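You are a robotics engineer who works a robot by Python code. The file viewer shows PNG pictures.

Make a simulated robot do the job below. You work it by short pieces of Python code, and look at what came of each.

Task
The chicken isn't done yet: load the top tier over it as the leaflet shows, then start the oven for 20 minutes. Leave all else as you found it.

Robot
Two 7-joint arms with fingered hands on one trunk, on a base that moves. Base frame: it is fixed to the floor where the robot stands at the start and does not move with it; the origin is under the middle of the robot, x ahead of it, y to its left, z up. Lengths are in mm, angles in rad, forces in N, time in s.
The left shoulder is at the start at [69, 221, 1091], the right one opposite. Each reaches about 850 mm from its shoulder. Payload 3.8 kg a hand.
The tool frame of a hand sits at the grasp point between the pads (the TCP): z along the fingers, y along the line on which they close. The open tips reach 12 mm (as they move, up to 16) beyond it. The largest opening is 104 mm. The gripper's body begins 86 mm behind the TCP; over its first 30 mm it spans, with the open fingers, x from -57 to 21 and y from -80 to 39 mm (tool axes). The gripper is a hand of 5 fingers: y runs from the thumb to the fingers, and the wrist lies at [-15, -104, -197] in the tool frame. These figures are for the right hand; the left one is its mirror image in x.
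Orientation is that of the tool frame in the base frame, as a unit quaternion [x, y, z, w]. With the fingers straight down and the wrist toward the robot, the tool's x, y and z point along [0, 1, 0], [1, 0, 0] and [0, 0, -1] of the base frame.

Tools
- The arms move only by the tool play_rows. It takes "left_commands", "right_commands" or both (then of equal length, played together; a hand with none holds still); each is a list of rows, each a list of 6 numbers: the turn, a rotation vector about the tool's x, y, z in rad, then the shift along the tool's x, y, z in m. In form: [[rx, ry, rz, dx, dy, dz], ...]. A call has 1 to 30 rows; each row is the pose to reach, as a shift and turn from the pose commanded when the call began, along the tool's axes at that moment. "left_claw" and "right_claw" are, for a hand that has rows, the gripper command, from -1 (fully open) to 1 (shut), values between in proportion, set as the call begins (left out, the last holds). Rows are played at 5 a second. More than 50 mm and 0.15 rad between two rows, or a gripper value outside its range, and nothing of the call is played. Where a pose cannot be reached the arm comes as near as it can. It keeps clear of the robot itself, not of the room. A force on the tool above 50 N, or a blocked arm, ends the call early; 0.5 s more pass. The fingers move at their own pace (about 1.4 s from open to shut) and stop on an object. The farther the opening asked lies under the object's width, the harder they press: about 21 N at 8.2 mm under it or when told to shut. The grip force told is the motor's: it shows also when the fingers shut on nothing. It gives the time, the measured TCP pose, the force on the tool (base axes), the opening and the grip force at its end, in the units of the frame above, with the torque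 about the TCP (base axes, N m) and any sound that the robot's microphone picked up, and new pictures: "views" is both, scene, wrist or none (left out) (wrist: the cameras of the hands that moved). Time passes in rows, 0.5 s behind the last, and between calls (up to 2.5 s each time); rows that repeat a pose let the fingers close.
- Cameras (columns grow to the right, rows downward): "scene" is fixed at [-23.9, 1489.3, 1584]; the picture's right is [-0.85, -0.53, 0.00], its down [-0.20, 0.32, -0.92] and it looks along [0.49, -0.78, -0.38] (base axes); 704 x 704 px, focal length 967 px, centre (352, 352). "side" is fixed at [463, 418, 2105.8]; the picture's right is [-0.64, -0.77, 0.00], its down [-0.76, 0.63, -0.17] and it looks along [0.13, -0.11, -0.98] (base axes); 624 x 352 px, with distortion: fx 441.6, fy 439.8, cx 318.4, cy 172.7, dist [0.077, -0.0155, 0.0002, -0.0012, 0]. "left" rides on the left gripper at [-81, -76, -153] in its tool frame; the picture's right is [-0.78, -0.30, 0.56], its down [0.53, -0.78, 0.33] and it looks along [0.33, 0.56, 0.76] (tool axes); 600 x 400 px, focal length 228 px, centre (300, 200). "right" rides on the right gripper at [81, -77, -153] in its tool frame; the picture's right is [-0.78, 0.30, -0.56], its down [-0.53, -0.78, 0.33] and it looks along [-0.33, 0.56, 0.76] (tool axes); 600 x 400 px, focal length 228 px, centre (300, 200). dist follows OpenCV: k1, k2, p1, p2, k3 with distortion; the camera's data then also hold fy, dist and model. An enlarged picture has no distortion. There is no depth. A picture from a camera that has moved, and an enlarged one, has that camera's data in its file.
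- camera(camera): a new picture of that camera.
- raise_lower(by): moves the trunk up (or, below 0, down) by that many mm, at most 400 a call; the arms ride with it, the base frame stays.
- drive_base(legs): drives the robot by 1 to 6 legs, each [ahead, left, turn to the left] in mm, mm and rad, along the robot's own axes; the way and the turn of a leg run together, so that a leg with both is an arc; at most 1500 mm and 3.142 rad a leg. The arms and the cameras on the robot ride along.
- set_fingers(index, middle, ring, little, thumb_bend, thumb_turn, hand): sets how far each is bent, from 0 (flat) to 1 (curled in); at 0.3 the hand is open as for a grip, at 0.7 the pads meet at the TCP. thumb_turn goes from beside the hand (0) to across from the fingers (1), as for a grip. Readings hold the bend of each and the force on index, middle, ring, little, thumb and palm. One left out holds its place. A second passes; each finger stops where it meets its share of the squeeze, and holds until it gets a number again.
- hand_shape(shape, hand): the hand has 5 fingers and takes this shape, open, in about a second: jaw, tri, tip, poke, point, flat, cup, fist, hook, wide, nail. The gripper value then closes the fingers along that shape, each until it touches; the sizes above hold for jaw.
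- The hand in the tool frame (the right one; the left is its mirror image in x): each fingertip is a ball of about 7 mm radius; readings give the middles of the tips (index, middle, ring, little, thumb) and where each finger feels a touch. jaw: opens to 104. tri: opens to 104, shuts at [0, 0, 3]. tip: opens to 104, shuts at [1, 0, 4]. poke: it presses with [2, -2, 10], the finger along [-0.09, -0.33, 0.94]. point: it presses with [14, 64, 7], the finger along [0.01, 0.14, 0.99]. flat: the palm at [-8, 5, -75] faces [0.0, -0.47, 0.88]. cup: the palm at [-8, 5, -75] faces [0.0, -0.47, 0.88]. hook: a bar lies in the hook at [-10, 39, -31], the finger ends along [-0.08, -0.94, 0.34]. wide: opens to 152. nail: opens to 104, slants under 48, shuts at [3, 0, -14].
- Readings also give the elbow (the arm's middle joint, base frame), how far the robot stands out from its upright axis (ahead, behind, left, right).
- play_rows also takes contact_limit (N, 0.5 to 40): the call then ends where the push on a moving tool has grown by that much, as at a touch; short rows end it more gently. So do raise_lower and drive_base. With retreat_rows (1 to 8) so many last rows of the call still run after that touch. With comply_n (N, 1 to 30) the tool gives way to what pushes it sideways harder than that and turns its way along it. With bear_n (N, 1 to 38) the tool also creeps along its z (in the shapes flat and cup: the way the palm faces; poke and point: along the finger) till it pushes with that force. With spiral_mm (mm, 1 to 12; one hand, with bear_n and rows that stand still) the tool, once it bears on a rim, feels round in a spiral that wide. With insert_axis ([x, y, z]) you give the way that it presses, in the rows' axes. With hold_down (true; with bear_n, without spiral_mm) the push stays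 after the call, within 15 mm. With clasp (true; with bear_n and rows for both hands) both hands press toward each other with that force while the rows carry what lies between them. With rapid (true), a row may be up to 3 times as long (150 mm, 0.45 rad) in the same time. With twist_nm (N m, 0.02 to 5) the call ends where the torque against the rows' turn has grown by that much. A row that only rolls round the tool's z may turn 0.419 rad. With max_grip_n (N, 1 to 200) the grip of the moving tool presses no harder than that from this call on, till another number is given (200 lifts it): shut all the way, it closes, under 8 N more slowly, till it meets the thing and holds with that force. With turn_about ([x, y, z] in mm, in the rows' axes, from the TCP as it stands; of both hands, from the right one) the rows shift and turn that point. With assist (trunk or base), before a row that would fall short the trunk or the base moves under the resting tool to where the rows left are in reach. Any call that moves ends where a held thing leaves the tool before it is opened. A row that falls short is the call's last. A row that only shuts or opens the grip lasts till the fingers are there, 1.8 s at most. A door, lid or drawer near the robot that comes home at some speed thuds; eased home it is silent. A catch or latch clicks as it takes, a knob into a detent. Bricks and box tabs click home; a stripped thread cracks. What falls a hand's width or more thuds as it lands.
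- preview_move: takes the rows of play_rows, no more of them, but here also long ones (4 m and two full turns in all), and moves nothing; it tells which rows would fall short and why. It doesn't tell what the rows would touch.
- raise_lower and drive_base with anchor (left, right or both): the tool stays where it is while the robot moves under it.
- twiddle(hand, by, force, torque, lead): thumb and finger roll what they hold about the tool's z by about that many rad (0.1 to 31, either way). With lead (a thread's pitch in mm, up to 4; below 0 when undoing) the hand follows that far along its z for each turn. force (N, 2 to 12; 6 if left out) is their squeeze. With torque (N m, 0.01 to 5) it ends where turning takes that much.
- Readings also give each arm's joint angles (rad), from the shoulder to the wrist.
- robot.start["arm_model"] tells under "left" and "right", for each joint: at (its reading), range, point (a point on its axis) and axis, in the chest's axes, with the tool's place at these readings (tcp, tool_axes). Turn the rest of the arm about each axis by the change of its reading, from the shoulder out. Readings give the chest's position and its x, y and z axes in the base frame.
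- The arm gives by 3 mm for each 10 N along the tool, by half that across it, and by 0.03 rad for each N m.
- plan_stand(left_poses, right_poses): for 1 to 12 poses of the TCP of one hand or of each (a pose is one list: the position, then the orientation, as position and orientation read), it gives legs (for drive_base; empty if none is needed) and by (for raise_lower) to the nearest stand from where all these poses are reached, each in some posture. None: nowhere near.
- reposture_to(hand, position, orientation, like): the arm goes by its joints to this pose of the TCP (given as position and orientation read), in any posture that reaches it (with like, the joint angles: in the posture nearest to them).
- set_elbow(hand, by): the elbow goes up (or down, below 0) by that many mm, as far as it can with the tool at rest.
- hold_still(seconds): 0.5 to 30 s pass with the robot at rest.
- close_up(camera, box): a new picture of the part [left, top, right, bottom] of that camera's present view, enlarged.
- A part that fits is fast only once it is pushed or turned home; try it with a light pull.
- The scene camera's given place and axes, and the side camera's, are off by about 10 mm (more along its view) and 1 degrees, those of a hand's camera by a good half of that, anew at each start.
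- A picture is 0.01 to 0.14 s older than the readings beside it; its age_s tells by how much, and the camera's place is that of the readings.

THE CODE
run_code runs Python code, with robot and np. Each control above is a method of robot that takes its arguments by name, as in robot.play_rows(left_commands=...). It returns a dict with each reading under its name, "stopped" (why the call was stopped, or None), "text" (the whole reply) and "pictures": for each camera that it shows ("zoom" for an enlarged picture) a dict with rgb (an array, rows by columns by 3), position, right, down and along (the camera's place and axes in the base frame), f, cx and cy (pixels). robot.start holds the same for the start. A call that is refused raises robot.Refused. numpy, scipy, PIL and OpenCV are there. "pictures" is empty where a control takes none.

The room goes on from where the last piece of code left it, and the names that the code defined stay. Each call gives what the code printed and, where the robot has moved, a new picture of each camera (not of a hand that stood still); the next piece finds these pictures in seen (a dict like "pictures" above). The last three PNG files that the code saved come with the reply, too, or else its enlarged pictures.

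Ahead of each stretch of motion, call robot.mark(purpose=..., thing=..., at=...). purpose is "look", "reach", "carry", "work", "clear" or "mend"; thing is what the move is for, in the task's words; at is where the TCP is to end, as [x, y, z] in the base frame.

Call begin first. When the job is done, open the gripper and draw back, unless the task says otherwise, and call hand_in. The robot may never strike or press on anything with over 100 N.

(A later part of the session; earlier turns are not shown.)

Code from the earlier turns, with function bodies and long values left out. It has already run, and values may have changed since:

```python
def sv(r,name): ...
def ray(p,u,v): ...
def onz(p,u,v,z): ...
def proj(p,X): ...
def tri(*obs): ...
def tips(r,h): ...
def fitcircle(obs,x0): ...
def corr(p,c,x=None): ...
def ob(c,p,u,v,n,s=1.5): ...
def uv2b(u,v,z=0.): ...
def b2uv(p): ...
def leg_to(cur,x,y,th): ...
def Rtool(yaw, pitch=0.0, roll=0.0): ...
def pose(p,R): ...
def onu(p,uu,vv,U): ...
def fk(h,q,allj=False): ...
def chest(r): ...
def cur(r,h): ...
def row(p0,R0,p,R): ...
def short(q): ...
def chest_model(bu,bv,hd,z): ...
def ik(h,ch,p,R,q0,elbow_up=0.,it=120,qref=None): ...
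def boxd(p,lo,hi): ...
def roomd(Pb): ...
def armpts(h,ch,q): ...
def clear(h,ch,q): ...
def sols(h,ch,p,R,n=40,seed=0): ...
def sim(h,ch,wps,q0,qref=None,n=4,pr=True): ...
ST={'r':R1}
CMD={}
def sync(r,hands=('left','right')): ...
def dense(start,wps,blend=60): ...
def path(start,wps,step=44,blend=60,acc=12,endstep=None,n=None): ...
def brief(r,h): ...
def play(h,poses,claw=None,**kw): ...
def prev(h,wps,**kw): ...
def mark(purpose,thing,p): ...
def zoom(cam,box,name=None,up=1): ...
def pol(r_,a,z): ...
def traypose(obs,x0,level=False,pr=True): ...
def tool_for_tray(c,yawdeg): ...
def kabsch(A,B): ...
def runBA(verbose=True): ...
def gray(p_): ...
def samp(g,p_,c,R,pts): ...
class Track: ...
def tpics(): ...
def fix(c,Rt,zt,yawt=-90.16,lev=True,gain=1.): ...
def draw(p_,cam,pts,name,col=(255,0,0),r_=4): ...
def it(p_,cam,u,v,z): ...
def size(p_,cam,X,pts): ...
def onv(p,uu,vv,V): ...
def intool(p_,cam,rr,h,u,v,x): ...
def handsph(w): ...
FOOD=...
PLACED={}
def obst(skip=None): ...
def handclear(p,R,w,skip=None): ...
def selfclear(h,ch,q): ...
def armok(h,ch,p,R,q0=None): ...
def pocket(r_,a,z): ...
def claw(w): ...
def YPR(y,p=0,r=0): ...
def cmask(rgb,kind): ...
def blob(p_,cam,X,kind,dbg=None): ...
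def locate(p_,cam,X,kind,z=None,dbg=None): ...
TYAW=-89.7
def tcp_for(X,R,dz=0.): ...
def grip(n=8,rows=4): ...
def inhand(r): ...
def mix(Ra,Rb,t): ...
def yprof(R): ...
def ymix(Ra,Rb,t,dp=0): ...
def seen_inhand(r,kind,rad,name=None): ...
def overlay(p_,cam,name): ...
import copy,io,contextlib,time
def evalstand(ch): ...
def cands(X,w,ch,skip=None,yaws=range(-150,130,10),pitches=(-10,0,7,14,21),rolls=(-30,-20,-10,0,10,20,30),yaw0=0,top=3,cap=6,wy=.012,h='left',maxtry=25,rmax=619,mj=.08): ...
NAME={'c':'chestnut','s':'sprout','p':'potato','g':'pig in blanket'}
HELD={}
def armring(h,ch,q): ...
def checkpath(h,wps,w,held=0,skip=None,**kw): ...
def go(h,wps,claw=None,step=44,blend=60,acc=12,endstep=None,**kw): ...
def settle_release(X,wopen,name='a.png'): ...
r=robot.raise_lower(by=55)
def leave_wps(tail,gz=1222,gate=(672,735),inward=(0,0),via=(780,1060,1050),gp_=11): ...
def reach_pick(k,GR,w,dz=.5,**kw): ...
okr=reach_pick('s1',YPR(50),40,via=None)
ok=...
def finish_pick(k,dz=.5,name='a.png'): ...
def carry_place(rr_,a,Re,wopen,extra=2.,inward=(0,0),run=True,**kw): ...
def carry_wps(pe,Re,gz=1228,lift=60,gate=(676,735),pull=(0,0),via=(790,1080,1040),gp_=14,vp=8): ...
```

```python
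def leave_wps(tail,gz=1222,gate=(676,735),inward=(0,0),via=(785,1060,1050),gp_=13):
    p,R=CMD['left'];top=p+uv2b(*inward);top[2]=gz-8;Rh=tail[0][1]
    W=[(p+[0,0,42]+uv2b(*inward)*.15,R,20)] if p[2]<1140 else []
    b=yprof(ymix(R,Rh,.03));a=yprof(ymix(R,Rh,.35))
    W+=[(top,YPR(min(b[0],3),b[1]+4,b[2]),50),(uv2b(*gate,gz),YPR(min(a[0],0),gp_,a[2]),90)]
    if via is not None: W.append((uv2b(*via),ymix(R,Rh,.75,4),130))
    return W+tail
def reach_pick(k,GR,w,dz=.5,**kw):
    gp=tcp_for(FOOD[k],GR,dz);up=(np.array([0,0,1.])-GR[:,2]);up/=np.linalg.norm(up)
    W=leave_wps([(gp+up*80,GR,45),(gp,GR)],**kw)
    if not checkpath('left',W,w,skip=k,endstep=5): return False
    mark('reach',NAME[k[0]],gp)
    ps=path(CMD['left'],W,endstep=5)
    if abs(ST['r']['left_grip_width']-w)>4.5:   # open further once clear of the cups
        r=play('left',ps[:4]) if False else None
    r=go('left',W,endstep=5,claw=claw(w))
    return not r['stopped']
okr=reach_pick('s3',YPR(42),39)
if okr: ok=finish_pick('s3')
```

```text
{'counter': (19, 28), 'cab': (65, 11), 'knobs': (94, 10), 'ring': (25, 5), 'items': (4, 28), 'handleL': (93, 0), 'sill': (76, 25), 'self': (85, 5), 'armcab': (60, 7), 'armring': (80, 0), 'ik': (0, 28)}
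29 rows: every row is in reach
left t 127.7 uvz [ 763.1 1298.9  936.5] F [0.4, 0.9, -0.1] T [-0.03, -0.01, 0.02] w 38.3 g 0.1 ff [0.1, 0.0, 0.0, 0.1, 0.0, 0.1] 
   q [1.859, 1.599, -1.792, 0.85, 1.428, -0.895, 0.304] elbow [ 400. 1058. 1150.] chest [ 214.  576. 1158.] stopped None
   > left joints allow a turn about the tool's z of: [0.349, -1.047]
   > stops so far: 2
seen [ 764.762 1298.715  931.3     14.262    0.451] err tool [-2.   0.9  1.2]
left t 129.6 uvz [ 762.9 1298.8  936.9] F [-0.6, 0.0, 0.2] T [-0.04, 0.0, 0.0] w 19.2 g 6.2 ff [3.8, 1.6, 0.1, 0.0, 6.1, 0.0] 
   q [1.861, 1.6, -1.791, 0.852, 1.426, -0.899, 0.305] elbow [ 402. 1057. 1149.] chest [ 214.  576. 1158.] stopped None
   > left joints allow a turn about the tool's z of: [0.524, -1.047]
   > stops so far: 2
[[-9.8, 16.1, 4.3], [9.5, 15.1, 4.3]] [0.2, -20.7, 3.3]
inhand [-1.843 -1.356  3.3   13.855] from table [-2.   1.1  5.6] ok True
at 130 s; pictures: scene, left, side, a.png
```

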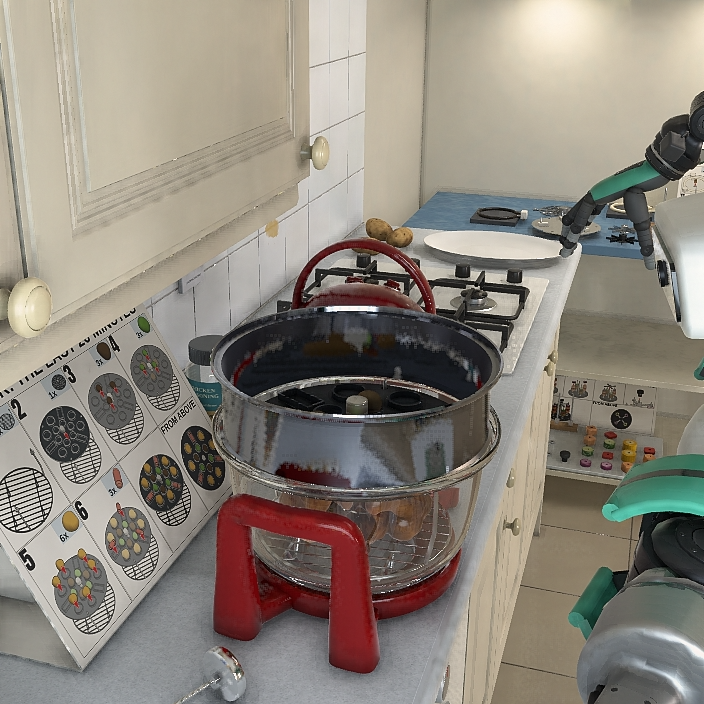

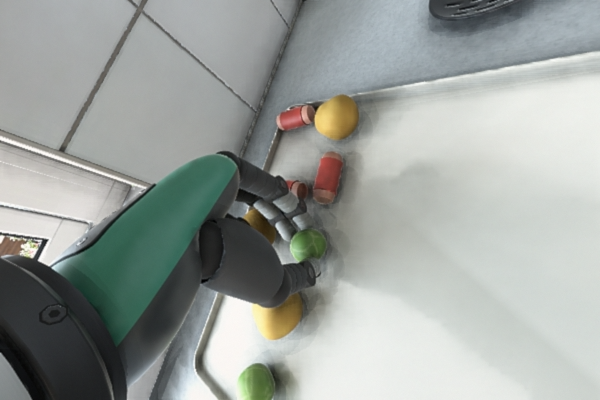

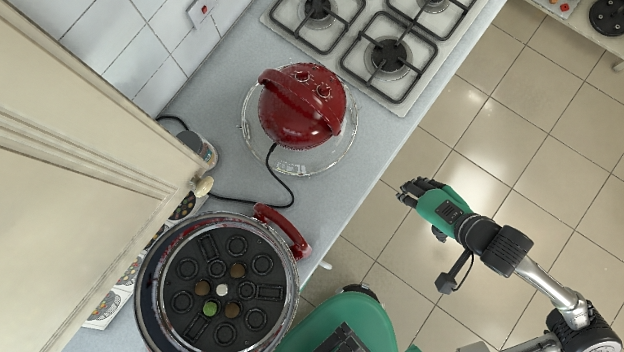

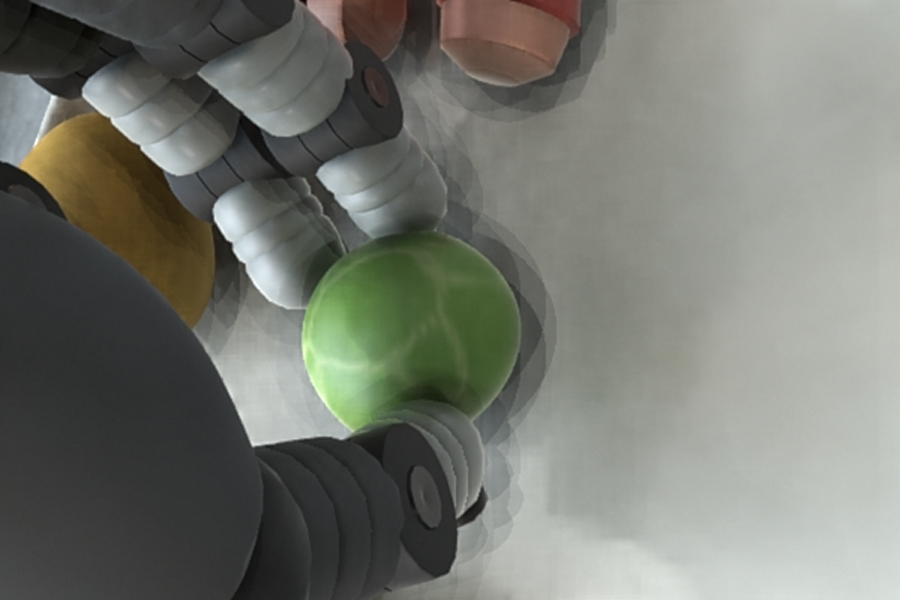

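```python
HELD['ih']=np.array([-.9,-.4,5.])
okc=carry_place(48.7,60,YPR(-1),35,inward=(-22,5),pull=(5,-15),via=(790,1080,1040))
```

```text
{'items': 6.7, 'wall': 46.6, 'floor': 9.0, 'cab': 88.2}
{'counter': (22, 0), 'cab': (59, 24), 'knobs': (90, 14), 'ring': (28, 19), 'items': (8, 29), 'handleL': (119, 15), 'sill': (79, 0), 'self': (89, 19), 'armcab': (51, 19), 'armring': (47, 29), 'ik': (0, 29)}
30 rows: every row is in reach
left t 136.1 uvz [ 706.   439.3 1110.2] F [0.0, 0.1, -0.3] T [-0.01, -0.03, -0.01] w 19.2 g 7.9 ff [5.0, 2.4, 0.0, 0.0, 6.8, 0.0] 
   q [2.117, 0.342, -1.573, 1.655, 1.325, -1.649, 1.508] elbow [ 578.  784. 1264.] chest [ 215.  575. 1158.] stopped None
   > left joints allow a turn about the tool's z of: [2.793, -1.396]
   > stops so far: 2
place err [ 1.9 -1.2 -0.9]
left t 137.6 uvz [ 706.3  439.  1109.8] F [-0.5, -0.4, -0.1] T [-0.03, -0.01, -0.01] w 34.3 g 0.1 ff [0.0, 0.1, 0.0, 0.0, 0.1, 0.0] 
   q [2.117, 0.34, -1.573, 1.653, 1.325, -1.649, 1.508] elbow [ 578.  784. 1264.] chest [ 215.  575. 1158.] stopped None
   > left joints allow a turn about the tool's z of: [2.793, -1.396]
   > stops so far: 2
at 138 s; pictures: scene, left, side, a.png
```

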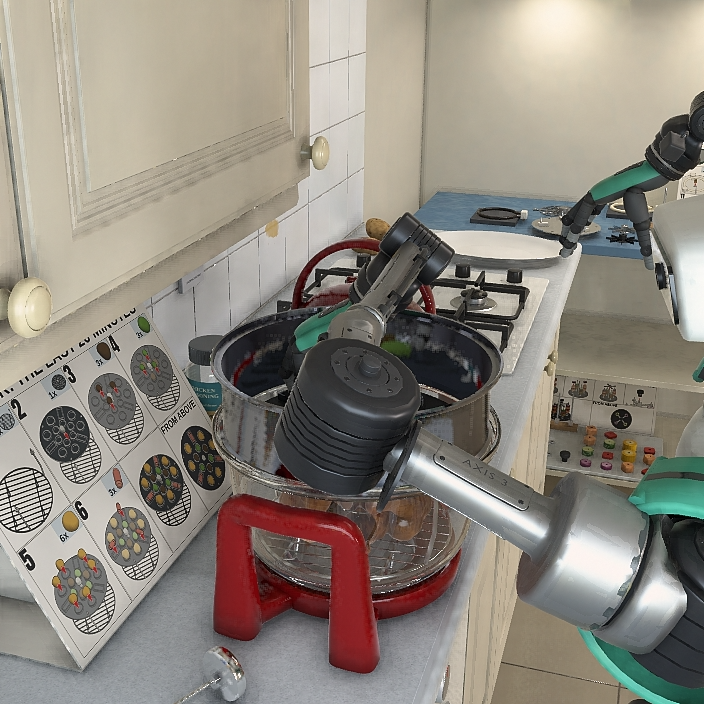

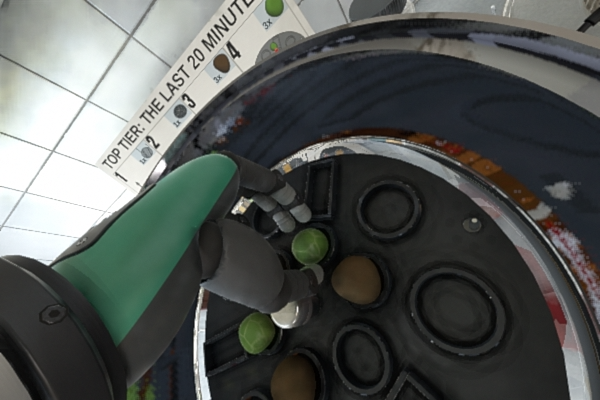

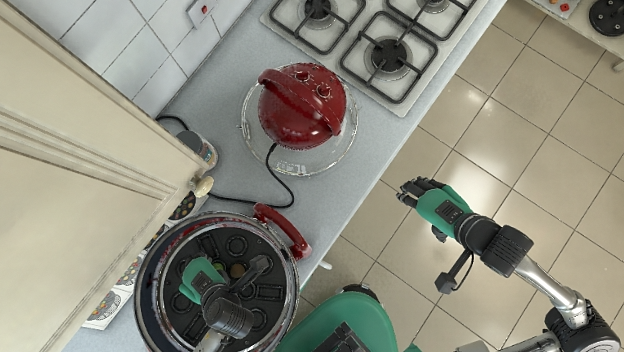

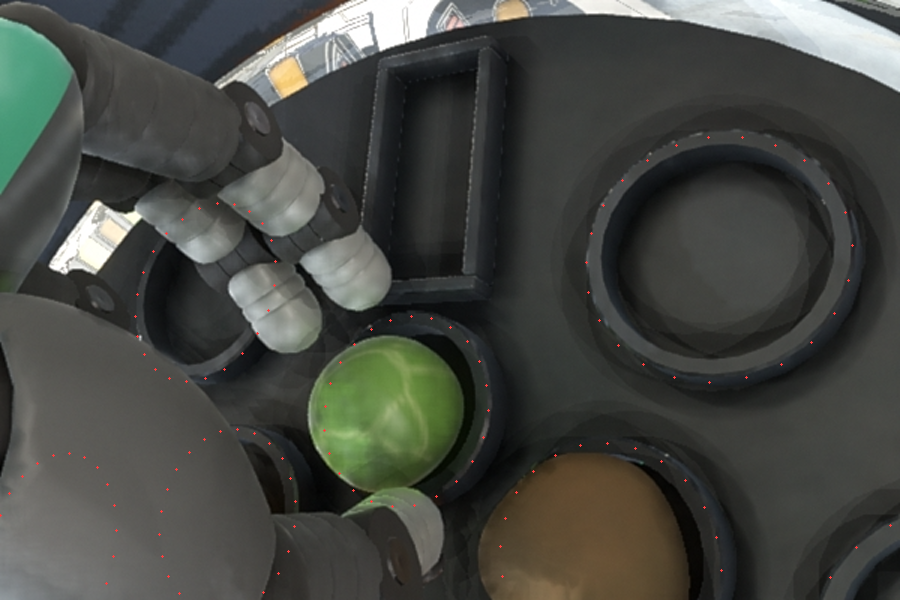

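```python
okr=reach_pick('s2',YPR(50),39,inward=(-22,5),via=(770,1060,1050))
if okr: ok=finish_pick('s2')
C=cands(pocket(48.7,300,19.5),35,chest(ST['r']),None,yaws=range(-130,-50,5),pitches=(0,),rolls=(0,),yaw0=-80,top=4,cap=8)
```

```text
{'counter': (19, 30), 'cab': (61, 3), 'knobs': (96, 12), 'ring': (26, 7), 'items': (7, 0), 'handleL': (115, 11), 'sill': (70, 26), 'self': (88, 7), 'armcab': (54, 4), 'armring': (66, 0), 'ik': (0, 30)}
31 rows: every row is in reach
left t 143.7 uvz [ 649.2 1304.8  937. ] F [-1.3, 0.4, 0.3] T [-0.04, -0.01, 0.0] w 37.8 g 0.0 ff [0.0, 0.0, 0.0, 0.0, 0.1, 0.0] 
   q [2.093, 2.025, -1.784, 1.323, 1.082, -1.084, 0.492] elbow [ 286. 1071. 1111.] chest [ 215.  576. 1161.] stopped None
   > left joints allow a turn about the tool's z of: [1.047, -1.571]
   > stops so far: 2
seen [ 652.497 1304.68   931.3     14.082    0.801] err tool [-2.3  1.6  1.7]
left t 145.6 uvz [ 649.4 1304.5  937.3] F [0.4, -0.7, 2.1] T [-0.02, 0.0, -0.01] w 17.6 g 6.5 ff [4.4, 2.1, 0.0, 0.1, 6.8, 0.0] 
   q [2.093, 2.023, -1.784, 1.323, 1.082, -1.084, 0.494] elbow [ 286. 1071. 1111.] chest [ 215.  576. 1161.] stopped None
   > left joints allow a turn about the tool's z of: [1.047, -1.571]
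   > stops so far: 2
[[-10.2, 15.2, 5.6], [8.3, 15.8, 4.1]] [0.8, -19.6, 2.5]
inhand [-2.986 -1.216  3.3   13.526] from table [-2.1  1.7  6. ] ok True
  ypr (-120, 0, 0) score 6.9 {'items': 7, 'wall': 47, 'floor': 8, 'cab': 42} reach 484 [ 1.7  0.4 -1.1  1.6  1.9 -1.5 -0.6] (0.48, 181, array([ 601.,  801., 1159.]))
  ypr (-115, 0, 0) score 6.4 {'items': 7, 'wall': 48, 'floor': 8, 'cab': 49} reach 475 [ 1.7  0.4 -1.1  1.6  1.9 -1.5 -0.5] (0.53, 178, array([ 600.,  810., 1161.]))
  ypr (-110, 0, 0) score 5.0 {'items': 5, 'wall': 49, 'floor': 8, 'cab': 57} reach 467 [ 1.7  0.5 -1.1  1.6  1.9 -1.4 -0.5] (0.57, 171, array([ 599.,  818., 1164.]))
  ypr (-125, 0, 0) score 5.0 {'items': 6, 'wall': 46, 'floor': 8, 'cab': 35} reach 493 [ 1.7  0.4 -1.1  1.5  2.  -1.6 -0.7] (0.43, 177, array([ 601.,  792., 1157.]))
at 146 s; pictures: scene, left, side, a.png
```

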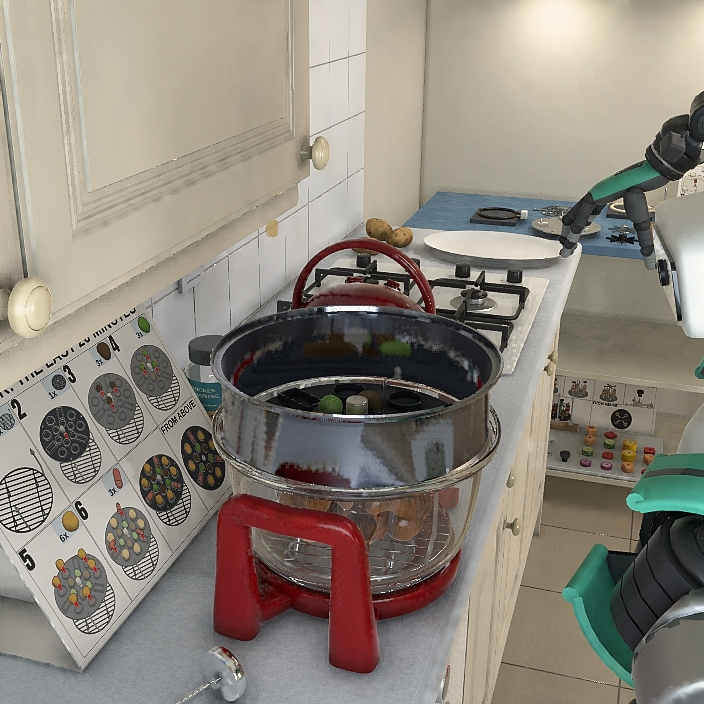

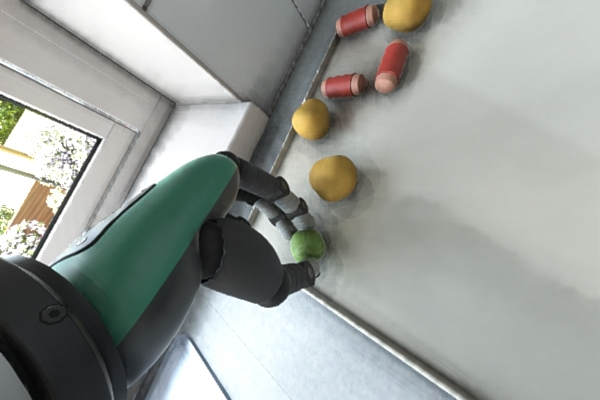

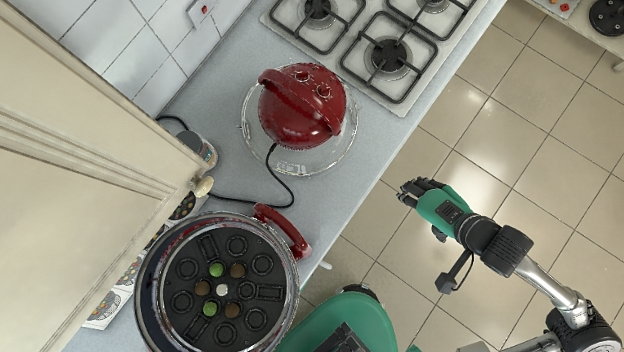

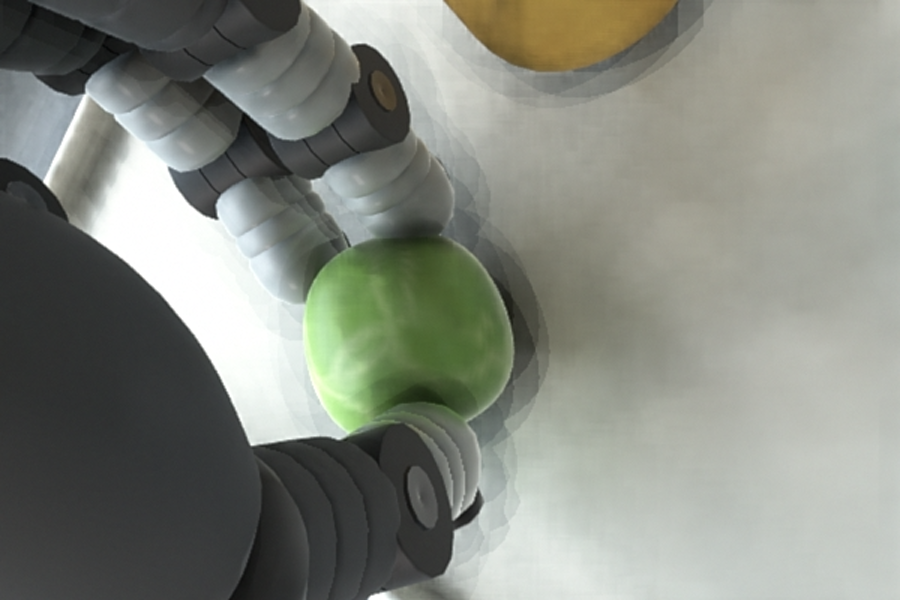

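```python
HELD['ih']=np.array([-1.9,-.3,5.3])
X=pocket(48.7,300,HELD['h']+2)
sc_={y:handclear(uv2b(*X)-YPR(y)@HELD['ih'],YPR(y),35)['items'] for y in range(-125,-64,5)};print({k:round(float(v),1) for k,v in sc_.items()})
y=max([k for k in sc_ if k>=-90],key=lambda k:sc_[k])
if sc_[y]<3: y=-115
print(y)
okc=carry_place(48.7,300,YPR(y),35,pull=(10,-15),via=(775,1080,1040))
```

```text
{-125: 4.6, -120: 6.2, -115: 8.0, -110: 7.1, -105: 5.7, -100: 4.6, -95: 3.7, -90: 3.2, -85: 3.1, -80: 3.3, -75: 2.7, -70: 0.3, -65: -2.0}
-80
{'items': 3.3, 'wall': 50.8, 'floor': 9.3, 'cab': 108.2}
{'counter': (22, 0), 'cab': (58, 15), 'knobs': (86, 14), 'ring': (30, 19), 'items': (5, 30), 'handleL': (119, 15), 'sill': (72, 0), 'self': (91, 20), 'armcab': (55, 16), 'armring': (59, 30), 'ik': (0, 30)}
31 rows: every row is in reach
left t 151.7 uvz [ 623.8  436.1 1111. ] F [0.4, 0.3, -0.1] T [0.02, 0.02, -0.03] w 16.1 g 8.2 ff [5.9, 2.0, 0.0, 0.0, 7.5, 0.1] 
   q [2.049, 0.621, -1.513, 1.847, 1.841, -1.101, 0.131] elbow [ 573.  863. 1244.] chest [ 214.  575. 1161.] stopped None
   > left joints allow a turn about the tool's z of: [1.92, -3.142]
   > stops so far: 2
place err [ 1.3  0.7 -1.4]
left t 153.2 uvz [ 624.   436.3 1111.2] F [0.0, 0.0, 0.3] T [0.02, -0.01, 0.01] w 34.3 g 0.0 ff [0.0, 0.0, 0.1, 0.0, 0.1, 0.0] 
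   q [2.049, 0.621, -1.513, 1.847, 1.843, -1.101, 0.131] elbow [ 573.  863. 1244.] chest [ 214.  575. 1161.] stopped None
   > left joints allow a turn about the tool's z of: [1.92, -3.142]
   > stops so far: 2
at 153 s; pictures: scene, left, side, a.png
```

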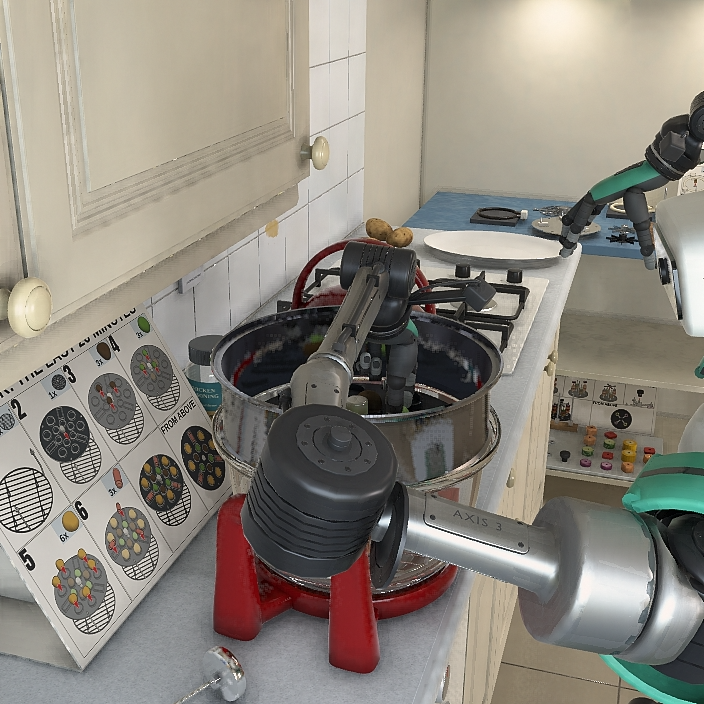

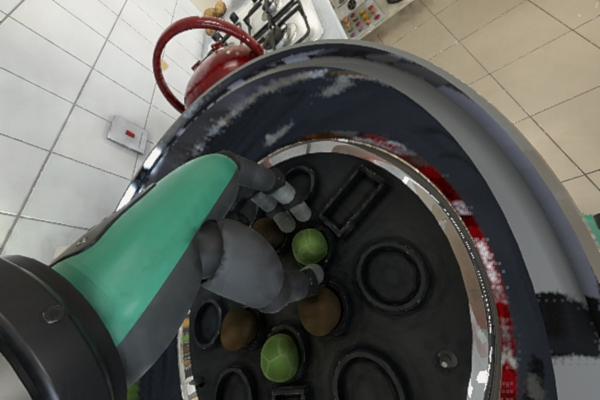

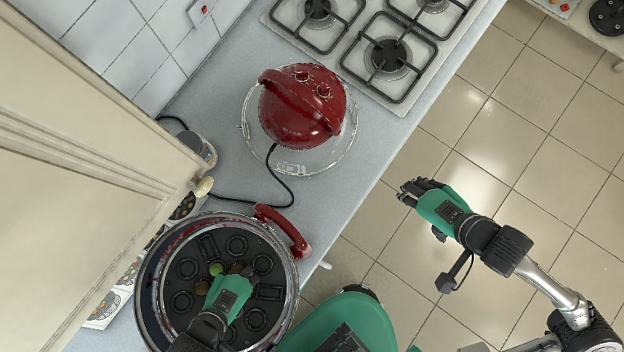

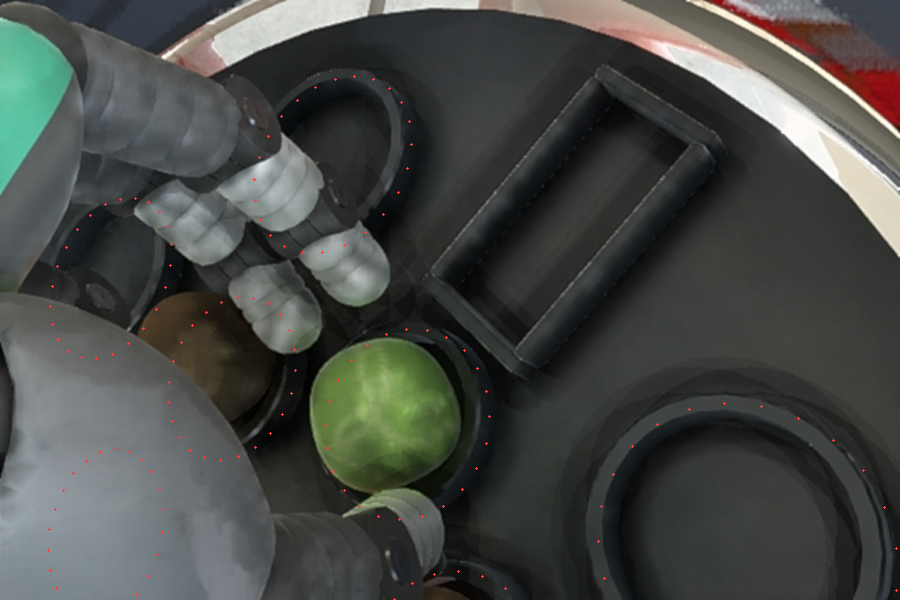

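```python
ch=chest(ST['r']);P0=copy.deepcopy(PLACED)
for a in(22,98,142,218,262,338):
    for b in(22,98,142,218,262,338):
        if b!=a: PLACED['t%d'%b]=[*pocket(97.2,b,23),19.5]
    print(a,pocket(97.2,a,25).round());cands(pocket(97.2,a,25),46,ch,None,yaws=range(-130,71,10),pitches=(-15,-8,0,8,15),rolls=(-20,-10,0,10,20),yaw0=-20,top=3,cap=9,maxtry=80,mj=.15)
    PLACED.clear();PLACED.update(P0)
```

```text
22 [ 702.  371. 1110.]
  ypr (0, 0, 0) score 8.8 {'items': 16, 'wall': 11, 'floor': 13, 'cab': 89} reach 512 [ 2.   0.1 -1.5  1.4  1.2 -1.7  1.5] (0.31, 119, array([ 576.,  710., 1254.]))
  ypr (10, 0, 0) score 8.6 {'items': 17, 'wall': 16, 'floor': 13, 'cab': 89} reach 526 [ 2.   0.  -1.5  1.3  1.2 -1.8  1.6] (0.22, 109, array([ 569.,  692., 1256.]))
  ypr (-10, 0, -10) score 8.2 {'items': 15, 'wall': 10, 'floor': 12, 'cab': 88} reach 478 [ 2.   0.3 -1.4  1.6  1.2 -1.5  1.4] (0.51, 149, array([ 590.,  760., 1235.]))
98 [ 761.  475. 1110.]
  ypr (-50, 0, 20) score 7.2 {'items': 14, 'wall': 11, 'floor': 10, 'cab': 52} reach 456 [ 2.   0.5 -1.5  1.7  1.2 -1.4  0.5] (0.65, 184, array([ 585.,  835., 1234.]))
  ypr (-50, 8, 10) score 7.1 {'items': 13, 'wall': 9, 'floor': 10, 'cab': 50} reach 437 [ 1.9  0.7 -1.4  1.8  1.3 -1.2  0.5] (0.73, 200, array([ 581.,  872., 1212.]))
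  ypr (-60, 0, 20) score 7.1 {'items': 16, 'wall': 15, 'floor': 10, 'cab': 48} reach 453 [ 2.   0.6 -1.5  1.7  1.3 -1.3  0.3] (0.73, 193, array([ 584.,  849., 1225.]))
142 [ 725.  538. 1110.]
  ypr (-20, 0, 20) score 7.6 {'items': 10, 'wall': 15, 'floor': 10, 'cab': 71} reach 421 [ 2.1  0.6 -1.5  1.8  1.2 -1.7  1. ] (0.29, 158, array([ 578.,  846., 1250.]))
  ypr (-10, 0, 20) score 7.5 {'items': 11, 'wall': 12, 'floor': 10, 'cab': 71} reach 437 [ 2.1  0.5 -1.6  1.8  1.2 -1.8  1.1] (0.19, 160, array([ 580.,  827., 1256.]))
  ypr (-10, 8, 10) score 7.4 {'items': 16, 'wall': 9, 'floor': 10, 'cab': 80} reach 395 [ 2.   0.6 -1.5  2.   1.1 -1.7  1.3] (0.3, 149, array([ 576.,  865., 1238.]))
218 [ 605.  538. 1110.]
  ypr (-130, 8, 0) score 6.7 {'items': 9, 'wall': 13, 'floor': 10, 'cab': 30} reach 443 [ 1.5  0.7 -0.9  1.8  2.2 -1.6 -0.8] (0.38, 191, array([ 580.,  885., 1126.]))
  ypr (-120, 8, -10) score 6.3 {'items': 10, 'wall': 13, 'floor': 10, 'cab': 18} reach 453 [ 1.5  0.7 -0.9  1.7  2.2 -1.6 -0.6] (0.38, 190, array([ 582.,  881., 1128.]))
  ypr (-20, 0, 10) score 5.9 {'items': 7, 'wall': 7, 'floor': 12, 'cab': 152} reach 333 [ 2.1  0.7 -1.4  2.2  1.4 -1.8  1.3] (0.25, 71, array([ 566.,  873., 1259.]))
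262 [ 569.  474. 1110.]
  ypr (-60, 0, 0) score 8.5 {'items': 9, 'wall': 9, 'floor': 13, 'cab': 175} reach 341 [ 1.9  0.7 -1.3  2.2  1.5 -1.3  0.7] (0.33, 72, array([ 573.,  886., 1222.]))
  ypr (-70, 0, 0) score 8.4 {'items': 14, 'wall': 13, 'floor': 13, 'cab': 173} reach 349 [ 1.9  0.7 -1.3  2.1  1.6 -1.3  0.5] (0.37, 74, array([ 574.,  890., 1211.]))
  ypr (-80, 0, 0) score 8.3 {'items': 15, 'wall': 18, 'floor': 13, 'cab': 164} reach 361 [ 1.8  0.7 -1.2  2.1  1.7 -1.3  0.3] (0.41, 78, array([ 576.,  889., 1199.]))
338 [ 629.  371. 1110.]
  ypr (-30, 0, 0) score 8.9 {'items': 9, 'wall': 19, 'floor': 13, 'cab': 129} reach 445 [ 2.   0.3 -1.4  1.7  1.3 -1.5  1.2] (0.5, 129, array([ 585.,  758., 1250.]))
  ypr (-40, 0, 0) score 8.8 {'items': 13, 'wall': 13, 'floor': 13, 'cab': 128} reach 442 [ 2.   0.3 -1.4  1.8  1.3 -1.4  1. ] (0.59, 136, array([ 588.,  770., 1242.]))
  ypr (-20, 8, 0) score 8.2 {'items': 10, 'wall': 20, 'floor': 10, 'cab': 139} reach 427 [ 2.   0.2 -1.5  1.8  1.1 -1.6  1.5] (0.4, 114, array([ 583.,  749., 1252.]))
at 153 s; pictures: none, as the robot has not moved
```

```python
BIAS=uv2b(1.5,-.5,-1.2)
def reach_pick(k,GR,w,dz=.5,split=False,**kw):
    gp=tcp_for(FOOD[k],GR,dz)+BIAS;up=(np.array([0,0,1.])-GR[:,2]);up/=np.linalg.norm(up)
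    W=leave_wps([(gp+up*80,GR,45),(gp,GR)],**kw)
    if not checkpath('left',W,ST['r']['left_grip_width'] if split else w,skip=k,endstep=5): return False
    mark('reach',NAME[k[0]],gp)
    if split:
        r=go('left',W[:-2]+[(gp+up*90,GR,30),(gp+up*65,GR)])
        if r['stopped']: return False
        r=go('left',[(gp,GR)],claw=claw(w),step=20,acc=6,endstep=5)
    else: r=go('left',W,endstep=5,claw=claw(w))
    return not r['stopped']
print(handclear(tcp_for(FOOD['p3'],YPR(20)),YPR(20),51,'p3'))
okr=reach_pick('p3',YPR(20),51,split=True,via=None)
if okr: ok=finish_pick('p3')
C=cands(pocket(97.2,218,25),46,chest(ST['r']),None,yaws=range(-70,21,5),pitches=(-8,0,8),rolls=(0,5,10,15,20),yaw0=-20,top=3,cap=9,maxtry=80,mj=.15)
```

```text
{'items': np.float64(25.282560376304254), 'floor': np.float64(17.200000000000045), 'rim': np.float64(12.722676906112817), 'wall': np.float64(344.0465315798283), 'cab': np.float64(187.5231717977422)}
{'counter': (23, 24), 'cab': (62, 10), 'knobs': (106, 11), 'ring': (27, 6), 'items': (6, 0), 'handleL': (95, 12), 'sill': (413, 21), 'self': (99, 6), 'armcab': (66, 9), 'armring': (71, 0), 'ik': (0, 24)}
25 rows: every row is in reach
left t 158.1 uvz [ 705.7  963.4 1004.7] F [0.7, 0.0, 0.4] T [0.01, 0.01, -0.04] w 33.9 g 0.0 ff [0.0, 0.1, 0.0, 0.1, 0.0, 0.0] 
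   q [1.963, 1.929, -1.618, 2.18, 1.127, -1.358, 0.862] elbow [ 309. 1074. 1134.] chest [ 215.  575. 1159.] stopped None
   > left joints allow a turn about the tool's z of: [2.618, -1.047]
   > stops so far: 2
left t 159.7 uvz [707.2 962.1 940.8] F [-0.5, -0.5, -0.4] T [0.0, -0.01, 0.01] w 49.1 g 0.1 ff [0.0, 0.0, 0.1, 0.0, 0.0, 0.0] 
   q [1.885, 1.951, -1.747, 2.194, 1.007, -1.192, 0.941] elbow [ 303. 1072. 1132.] chest [ 215.  575. 1156.] stopped None
   > left joints allow a turn about the tool's z of: [3.665, -2.094]
   > stops so far: 2
seen [706.613 963.361 937.     19.002   0.762] err tool [ 0.7  0.8 -0.2]
left t 161.6 uvz [707.4 962.1 941.1] F [0.2, -1.5, 0.8] T [0.02, -0.01, 0.0] w 30.5 g 7.0 ff [2.3, 3.3, 0.1, 0.0, 5.8, 0.0] 
   q [1.885, 1.951, -1.747, 2.194, 1.007, -1.192, 0.941] elbow [ 303. 1072. 1132.] chest [ 216.  575. 1156.] stopped None
   > left joints allow a turn about the tool's z of: [3.665, -2.094]
   > stops so far: 2
[[-9.2, 21.5, 4.1], [9.5, 20.8, 4.2]] [-0.1, -25.1, 3.0]
inhand [ 0.208 -2.646  3.3   18.775] from table [0.8 0.6 4.1] ok True
  ypr (5, -8, 0) score 7.4 {'items': 8, 'wall': 10, 'floor': 9, 'cab': 153} reach 364 [ 2.1  0.6 -1.4  2.1  1.6 -1.8  1.8] (0.17, 92, array([ 566.,  867., 1261.]))
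  ypr (-5, 0, 5) score 6.7 {'items': 7, 'wall': 8, 'floor': 13, 'cab': 156} reach 343 [ 2.1  0.6 -1.4  2.2  1.4 -1.8  1.6] (0.16, 71, array([ 568.,  863., 1262.]))
  ypr (-10, 0, 5) score 6.0 {'items': 6, 'wall': 7, 'floor': 13, 'cab': 154} reach 338 [ 2.1  0.6 -1.4  2.2  1.4 -1.8  1.5] (0.2, 70, array([ 567.,  871., 1257.]))
at 162 s; pictures: scene, left, side, a.png
```

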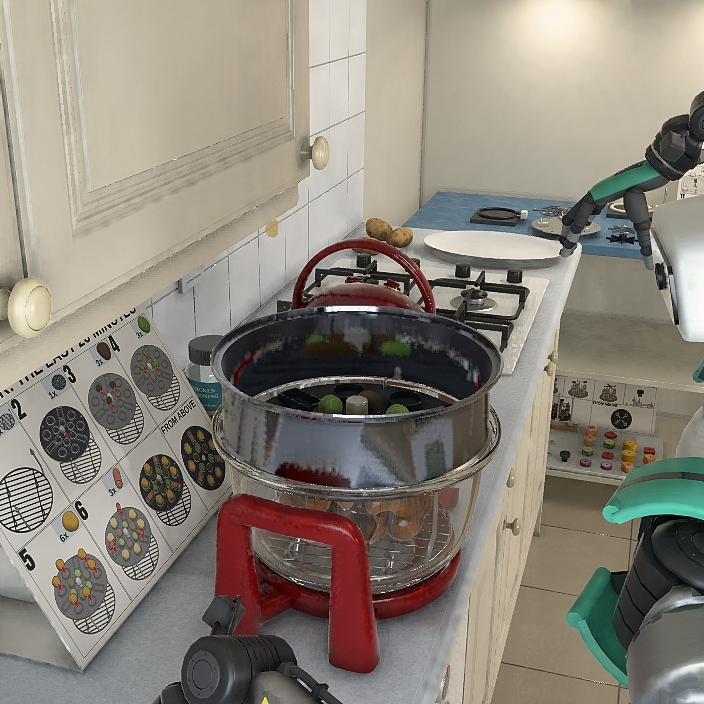

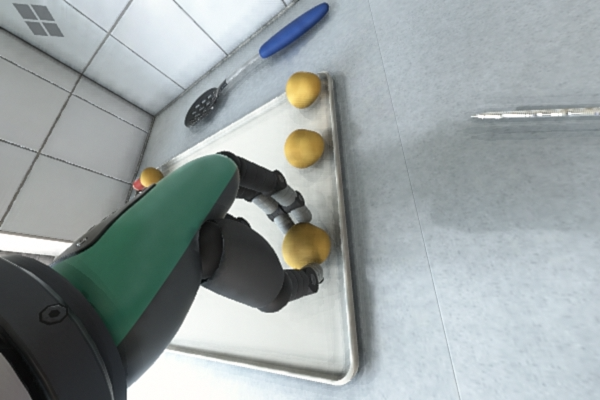

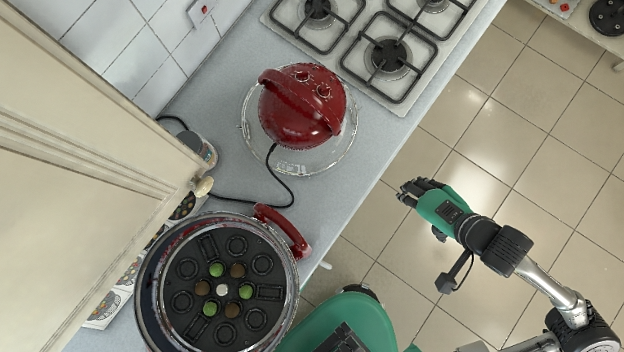

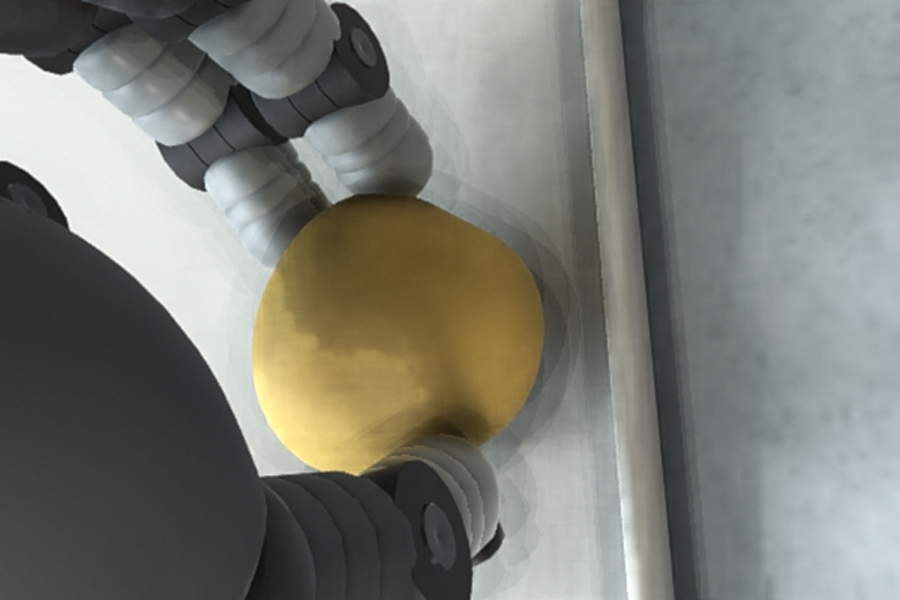

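```python
def inw(a,d): return tuple(-pol(d,TYAW+a,0)[:2])
HELD['ih']=np.array([.6,-1.5,4.])
okc=carry_place(97.2,218,YPR(-7,-4,8),46,inward=inw(218,40),via=None,lift=70,pull=(25,0),gate=(685,740))
```

```text
{'items': 3.2, 'wall': 15.9, 'floor': 10.3, 'cab': 149.8}
{'counter': (21, 0), 'cab': (70, 8), 'knobs': (109, 8), 'ring': (16, 21), 'items': (5, 21), 'handleL': (71, 21), 'sill': (413, 0), 'self': (71, 12), 'armcab': (55, 10), 'armring': (84, 21), 'ik': (0, 21)}
22 rows: every row is in reach
left t 166.4 uvz [ 605.2  534.8 1114.6] F [0.5, -0.4, 1.7] T [0.01, -0.02, 0.01] w 29.1 g 8.1 ff [2.7, 4.3, 0.0, 0.2, 7.0, 0.1] 
   q [2.334, 0.595, -1.63, 2.105, 1.593, -1.705, 1.534] elbow [ 548.  861. 1305.] chest [ 215.  575. 1159.] stopped None
   > left joints allow a turn about the tool's z of: [3.316, -2.094]
   > stops so far: 2
place err [ 1.4  1.4 -0.8]
left t 168.1 uvz [ 605.4  534.9 1114.3] F [-0.1, -0.4, 0.0] T [-0.03, 0.02, -0.02] w 45.3 g 0.0 ff [0.1, 0.0, 0.0, 0.0, 0.0, 0.0] 
   q [2.334, 0.595, -1.63, 2.105, 1.593, -1.705, 1.534] elbow [ 548.  861. 1305.] chest [ 215.  575. 1159.] stopped None
   > left joints allow a turn about the tool's z of: [3.316, -2.094]
   > stops so far: 2
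at 168 s; pictures: scene, left, side, a.png
```

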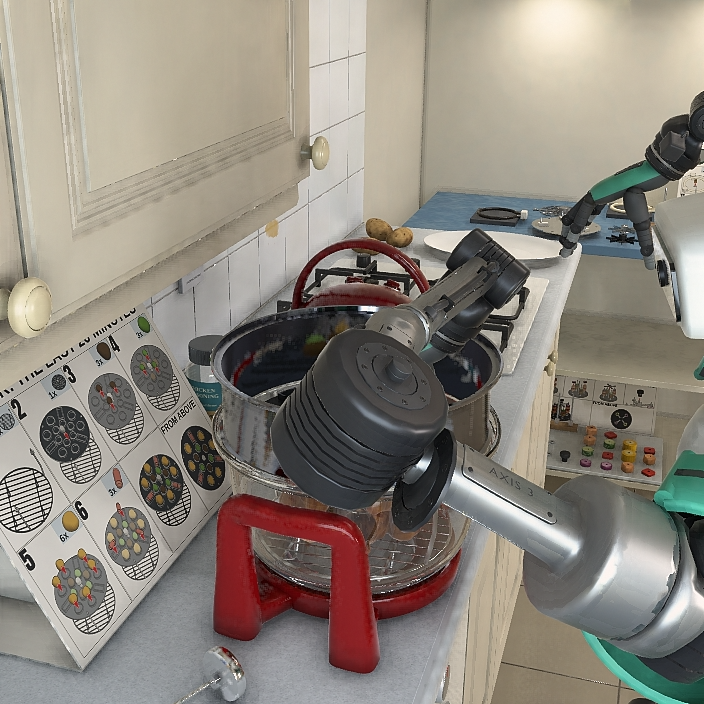

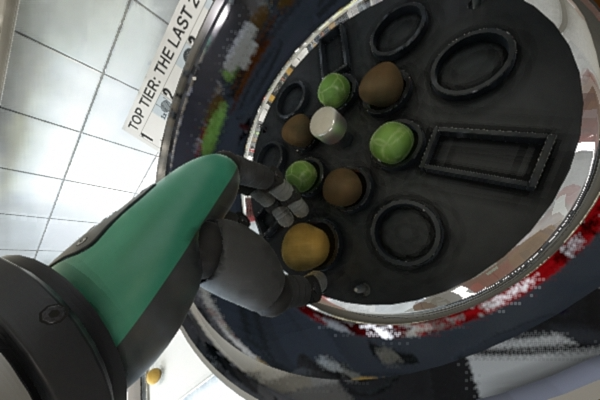

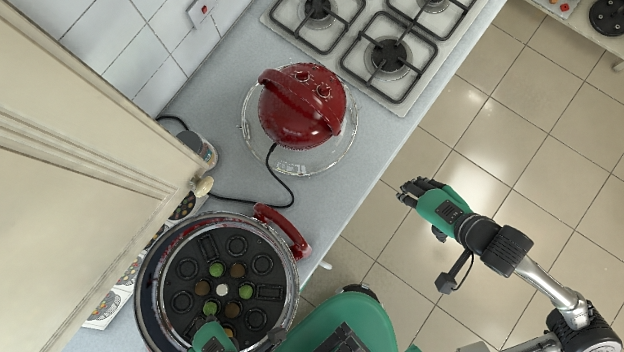

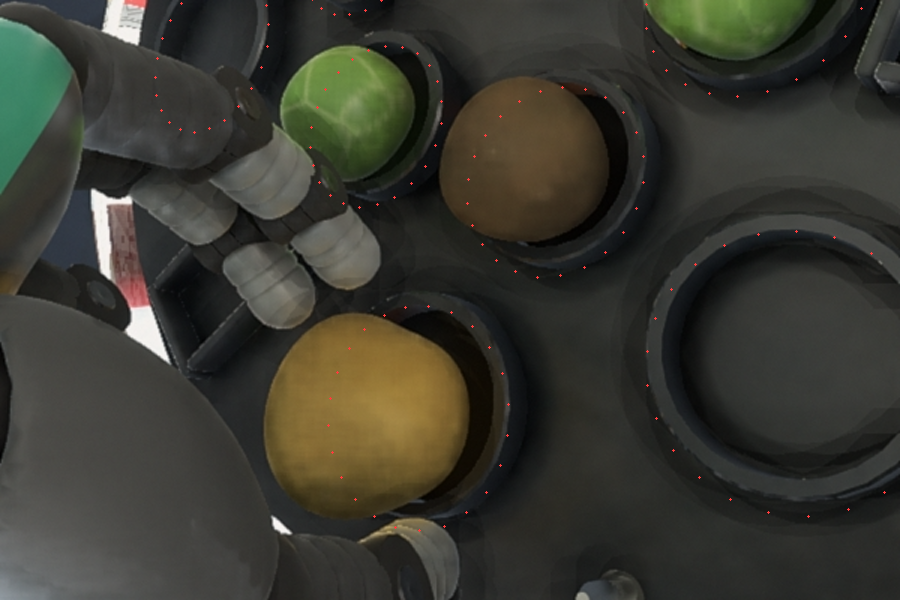

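```python
def fix_ih():
    ih=HELD['ih'];dz=ih[2]-3.3;HELD['ih']=np.array([ih[0]+.53*dz,ih[1]+.5*dz,ih[2]])
okr=reach_pick('p2',YPR(22),50,via=None,inward=inw(218,40),gate=(685,740))
if okr: ok=finish_pick('p2',name='b.png')
if okr and ok:
    fix_ih();okc=carry_place(97.2,262,YPR(-73),46,inward=inw(262,40),via=None,lift=70,gate=(675,740))
```

```text
{'counter': (23, 21), 'cab': (58, 10), 'knobs': (90, 14), 'ring': (16, 0), 'items': (6, 0), 'handleL': (84, 0), 'sill': (415, 21), 'self': (75, 4), 'armcab': (55, 8), 'armring': (101, 0), 'ik': (0, 21)}
22 rows: every row is in reach
left t 172.9 uvz [801.9 961.2 940. ] F [-0.5, -1.4, 0.1] T [-0.01, -0.01, -0.02] w 48.8 g 0.0 ff [0.1, 0.0, 0.1, 0.0, 0.0, 0.0] 
   q [1.923, 1.623, -1.827, 1.847, 1.025, -1.145, 0.984] elbow [ 394. 1059. 1148.] chest [ 215.  575. 1159.] stopped None
   > left joints allow a turn about the tool's z of: [2.443, -2.618]
   > stops so far: 2
seen [803.364 962.129 937.     19.206   0.795] err tool [-0.2  1.3 -1. ]
left t 174.9 uvz [802.  961.2 939.8] F [-0.5, 0.1, -0.9] T [-0.02, -0.01, 0.04] w 32.1 g 8.4 ff [3.3, 3.7, 0.1, 0.0, 7.3, 0.1] 
   q [1.923, 1.623, -1.827, 1.847, 1.023, -1.145, 0.984] elbow [ 394. 1059. 1148.] chest [ 215.  575. 1159.] stopped None
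   > left joints allow a turn about the tool's z of: [2.443, -2.618]
   > stops so far: 2
[[-9.8, 22.6, 3.7], [9.1, 22.9, 4.5]] [-1.7, -24.9, 2.5]
inhand [ 0.24   1.159  3.3   19.289] from table [-0.2  1.2  2.8] ok True
{'items': 13.6, 'wall': 14.2, 'floor': 12.5, 'cab': 173.3}
{'counter': (22, 0), 'cab': (52, 9), 'knobs': (94, 8), 'ring': (13, 23), 'items': (16, 23), 'handleL': (94, 8), 'sill': (415, 1), 'self': (71, 20), 'armcab': (58, 10), 'armring': (79, 23), 'ik': (0, 23)}
24 rows: every row is in reach
left t 180.2 uvz [ 567.9  475.4 1112.6] F [1.2, 1.1, 0.1] T [0.0, 0.02, -0.04] w 32.6 g 7.7 ff [4.0, 3.9, 0.0, 0.0, 7.4, 0.0] 
   q [2.15, 0.773, -1.515, 2.138, 1.791, -1.1, 0.428] elbow [ 555.  905. 1255.] chest [ 215.  575. 1159.] stopped None
   > left joints allow a turn about the tool's z of: [2.967, -3.142]
   > stops so far: 2
place err [ 0.8 -0.2  0.2]
left t 181.7 uvz [ 567.7  475.2 1112.7] F [0.2, 0.7, 0.5] T [-0.01, -0.01, 0.03] w 45.7 g 0.0 ff [0.0, 0.0, 0.0, 0.0, 0.0, 0.0] 
   q [2.15, 0.773, -1.515, 2.138, 1.791, -1.101, 0.428] elbow [ 555.  905. 1255.] chest [ 215.  575. 1159.] stopped None
   > left joints allow a turn about the tool's z of: [2.967, -3.142]
   > stops so far: 2
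at 182 s; pictures: scene, left, side, b.png, a.png
```

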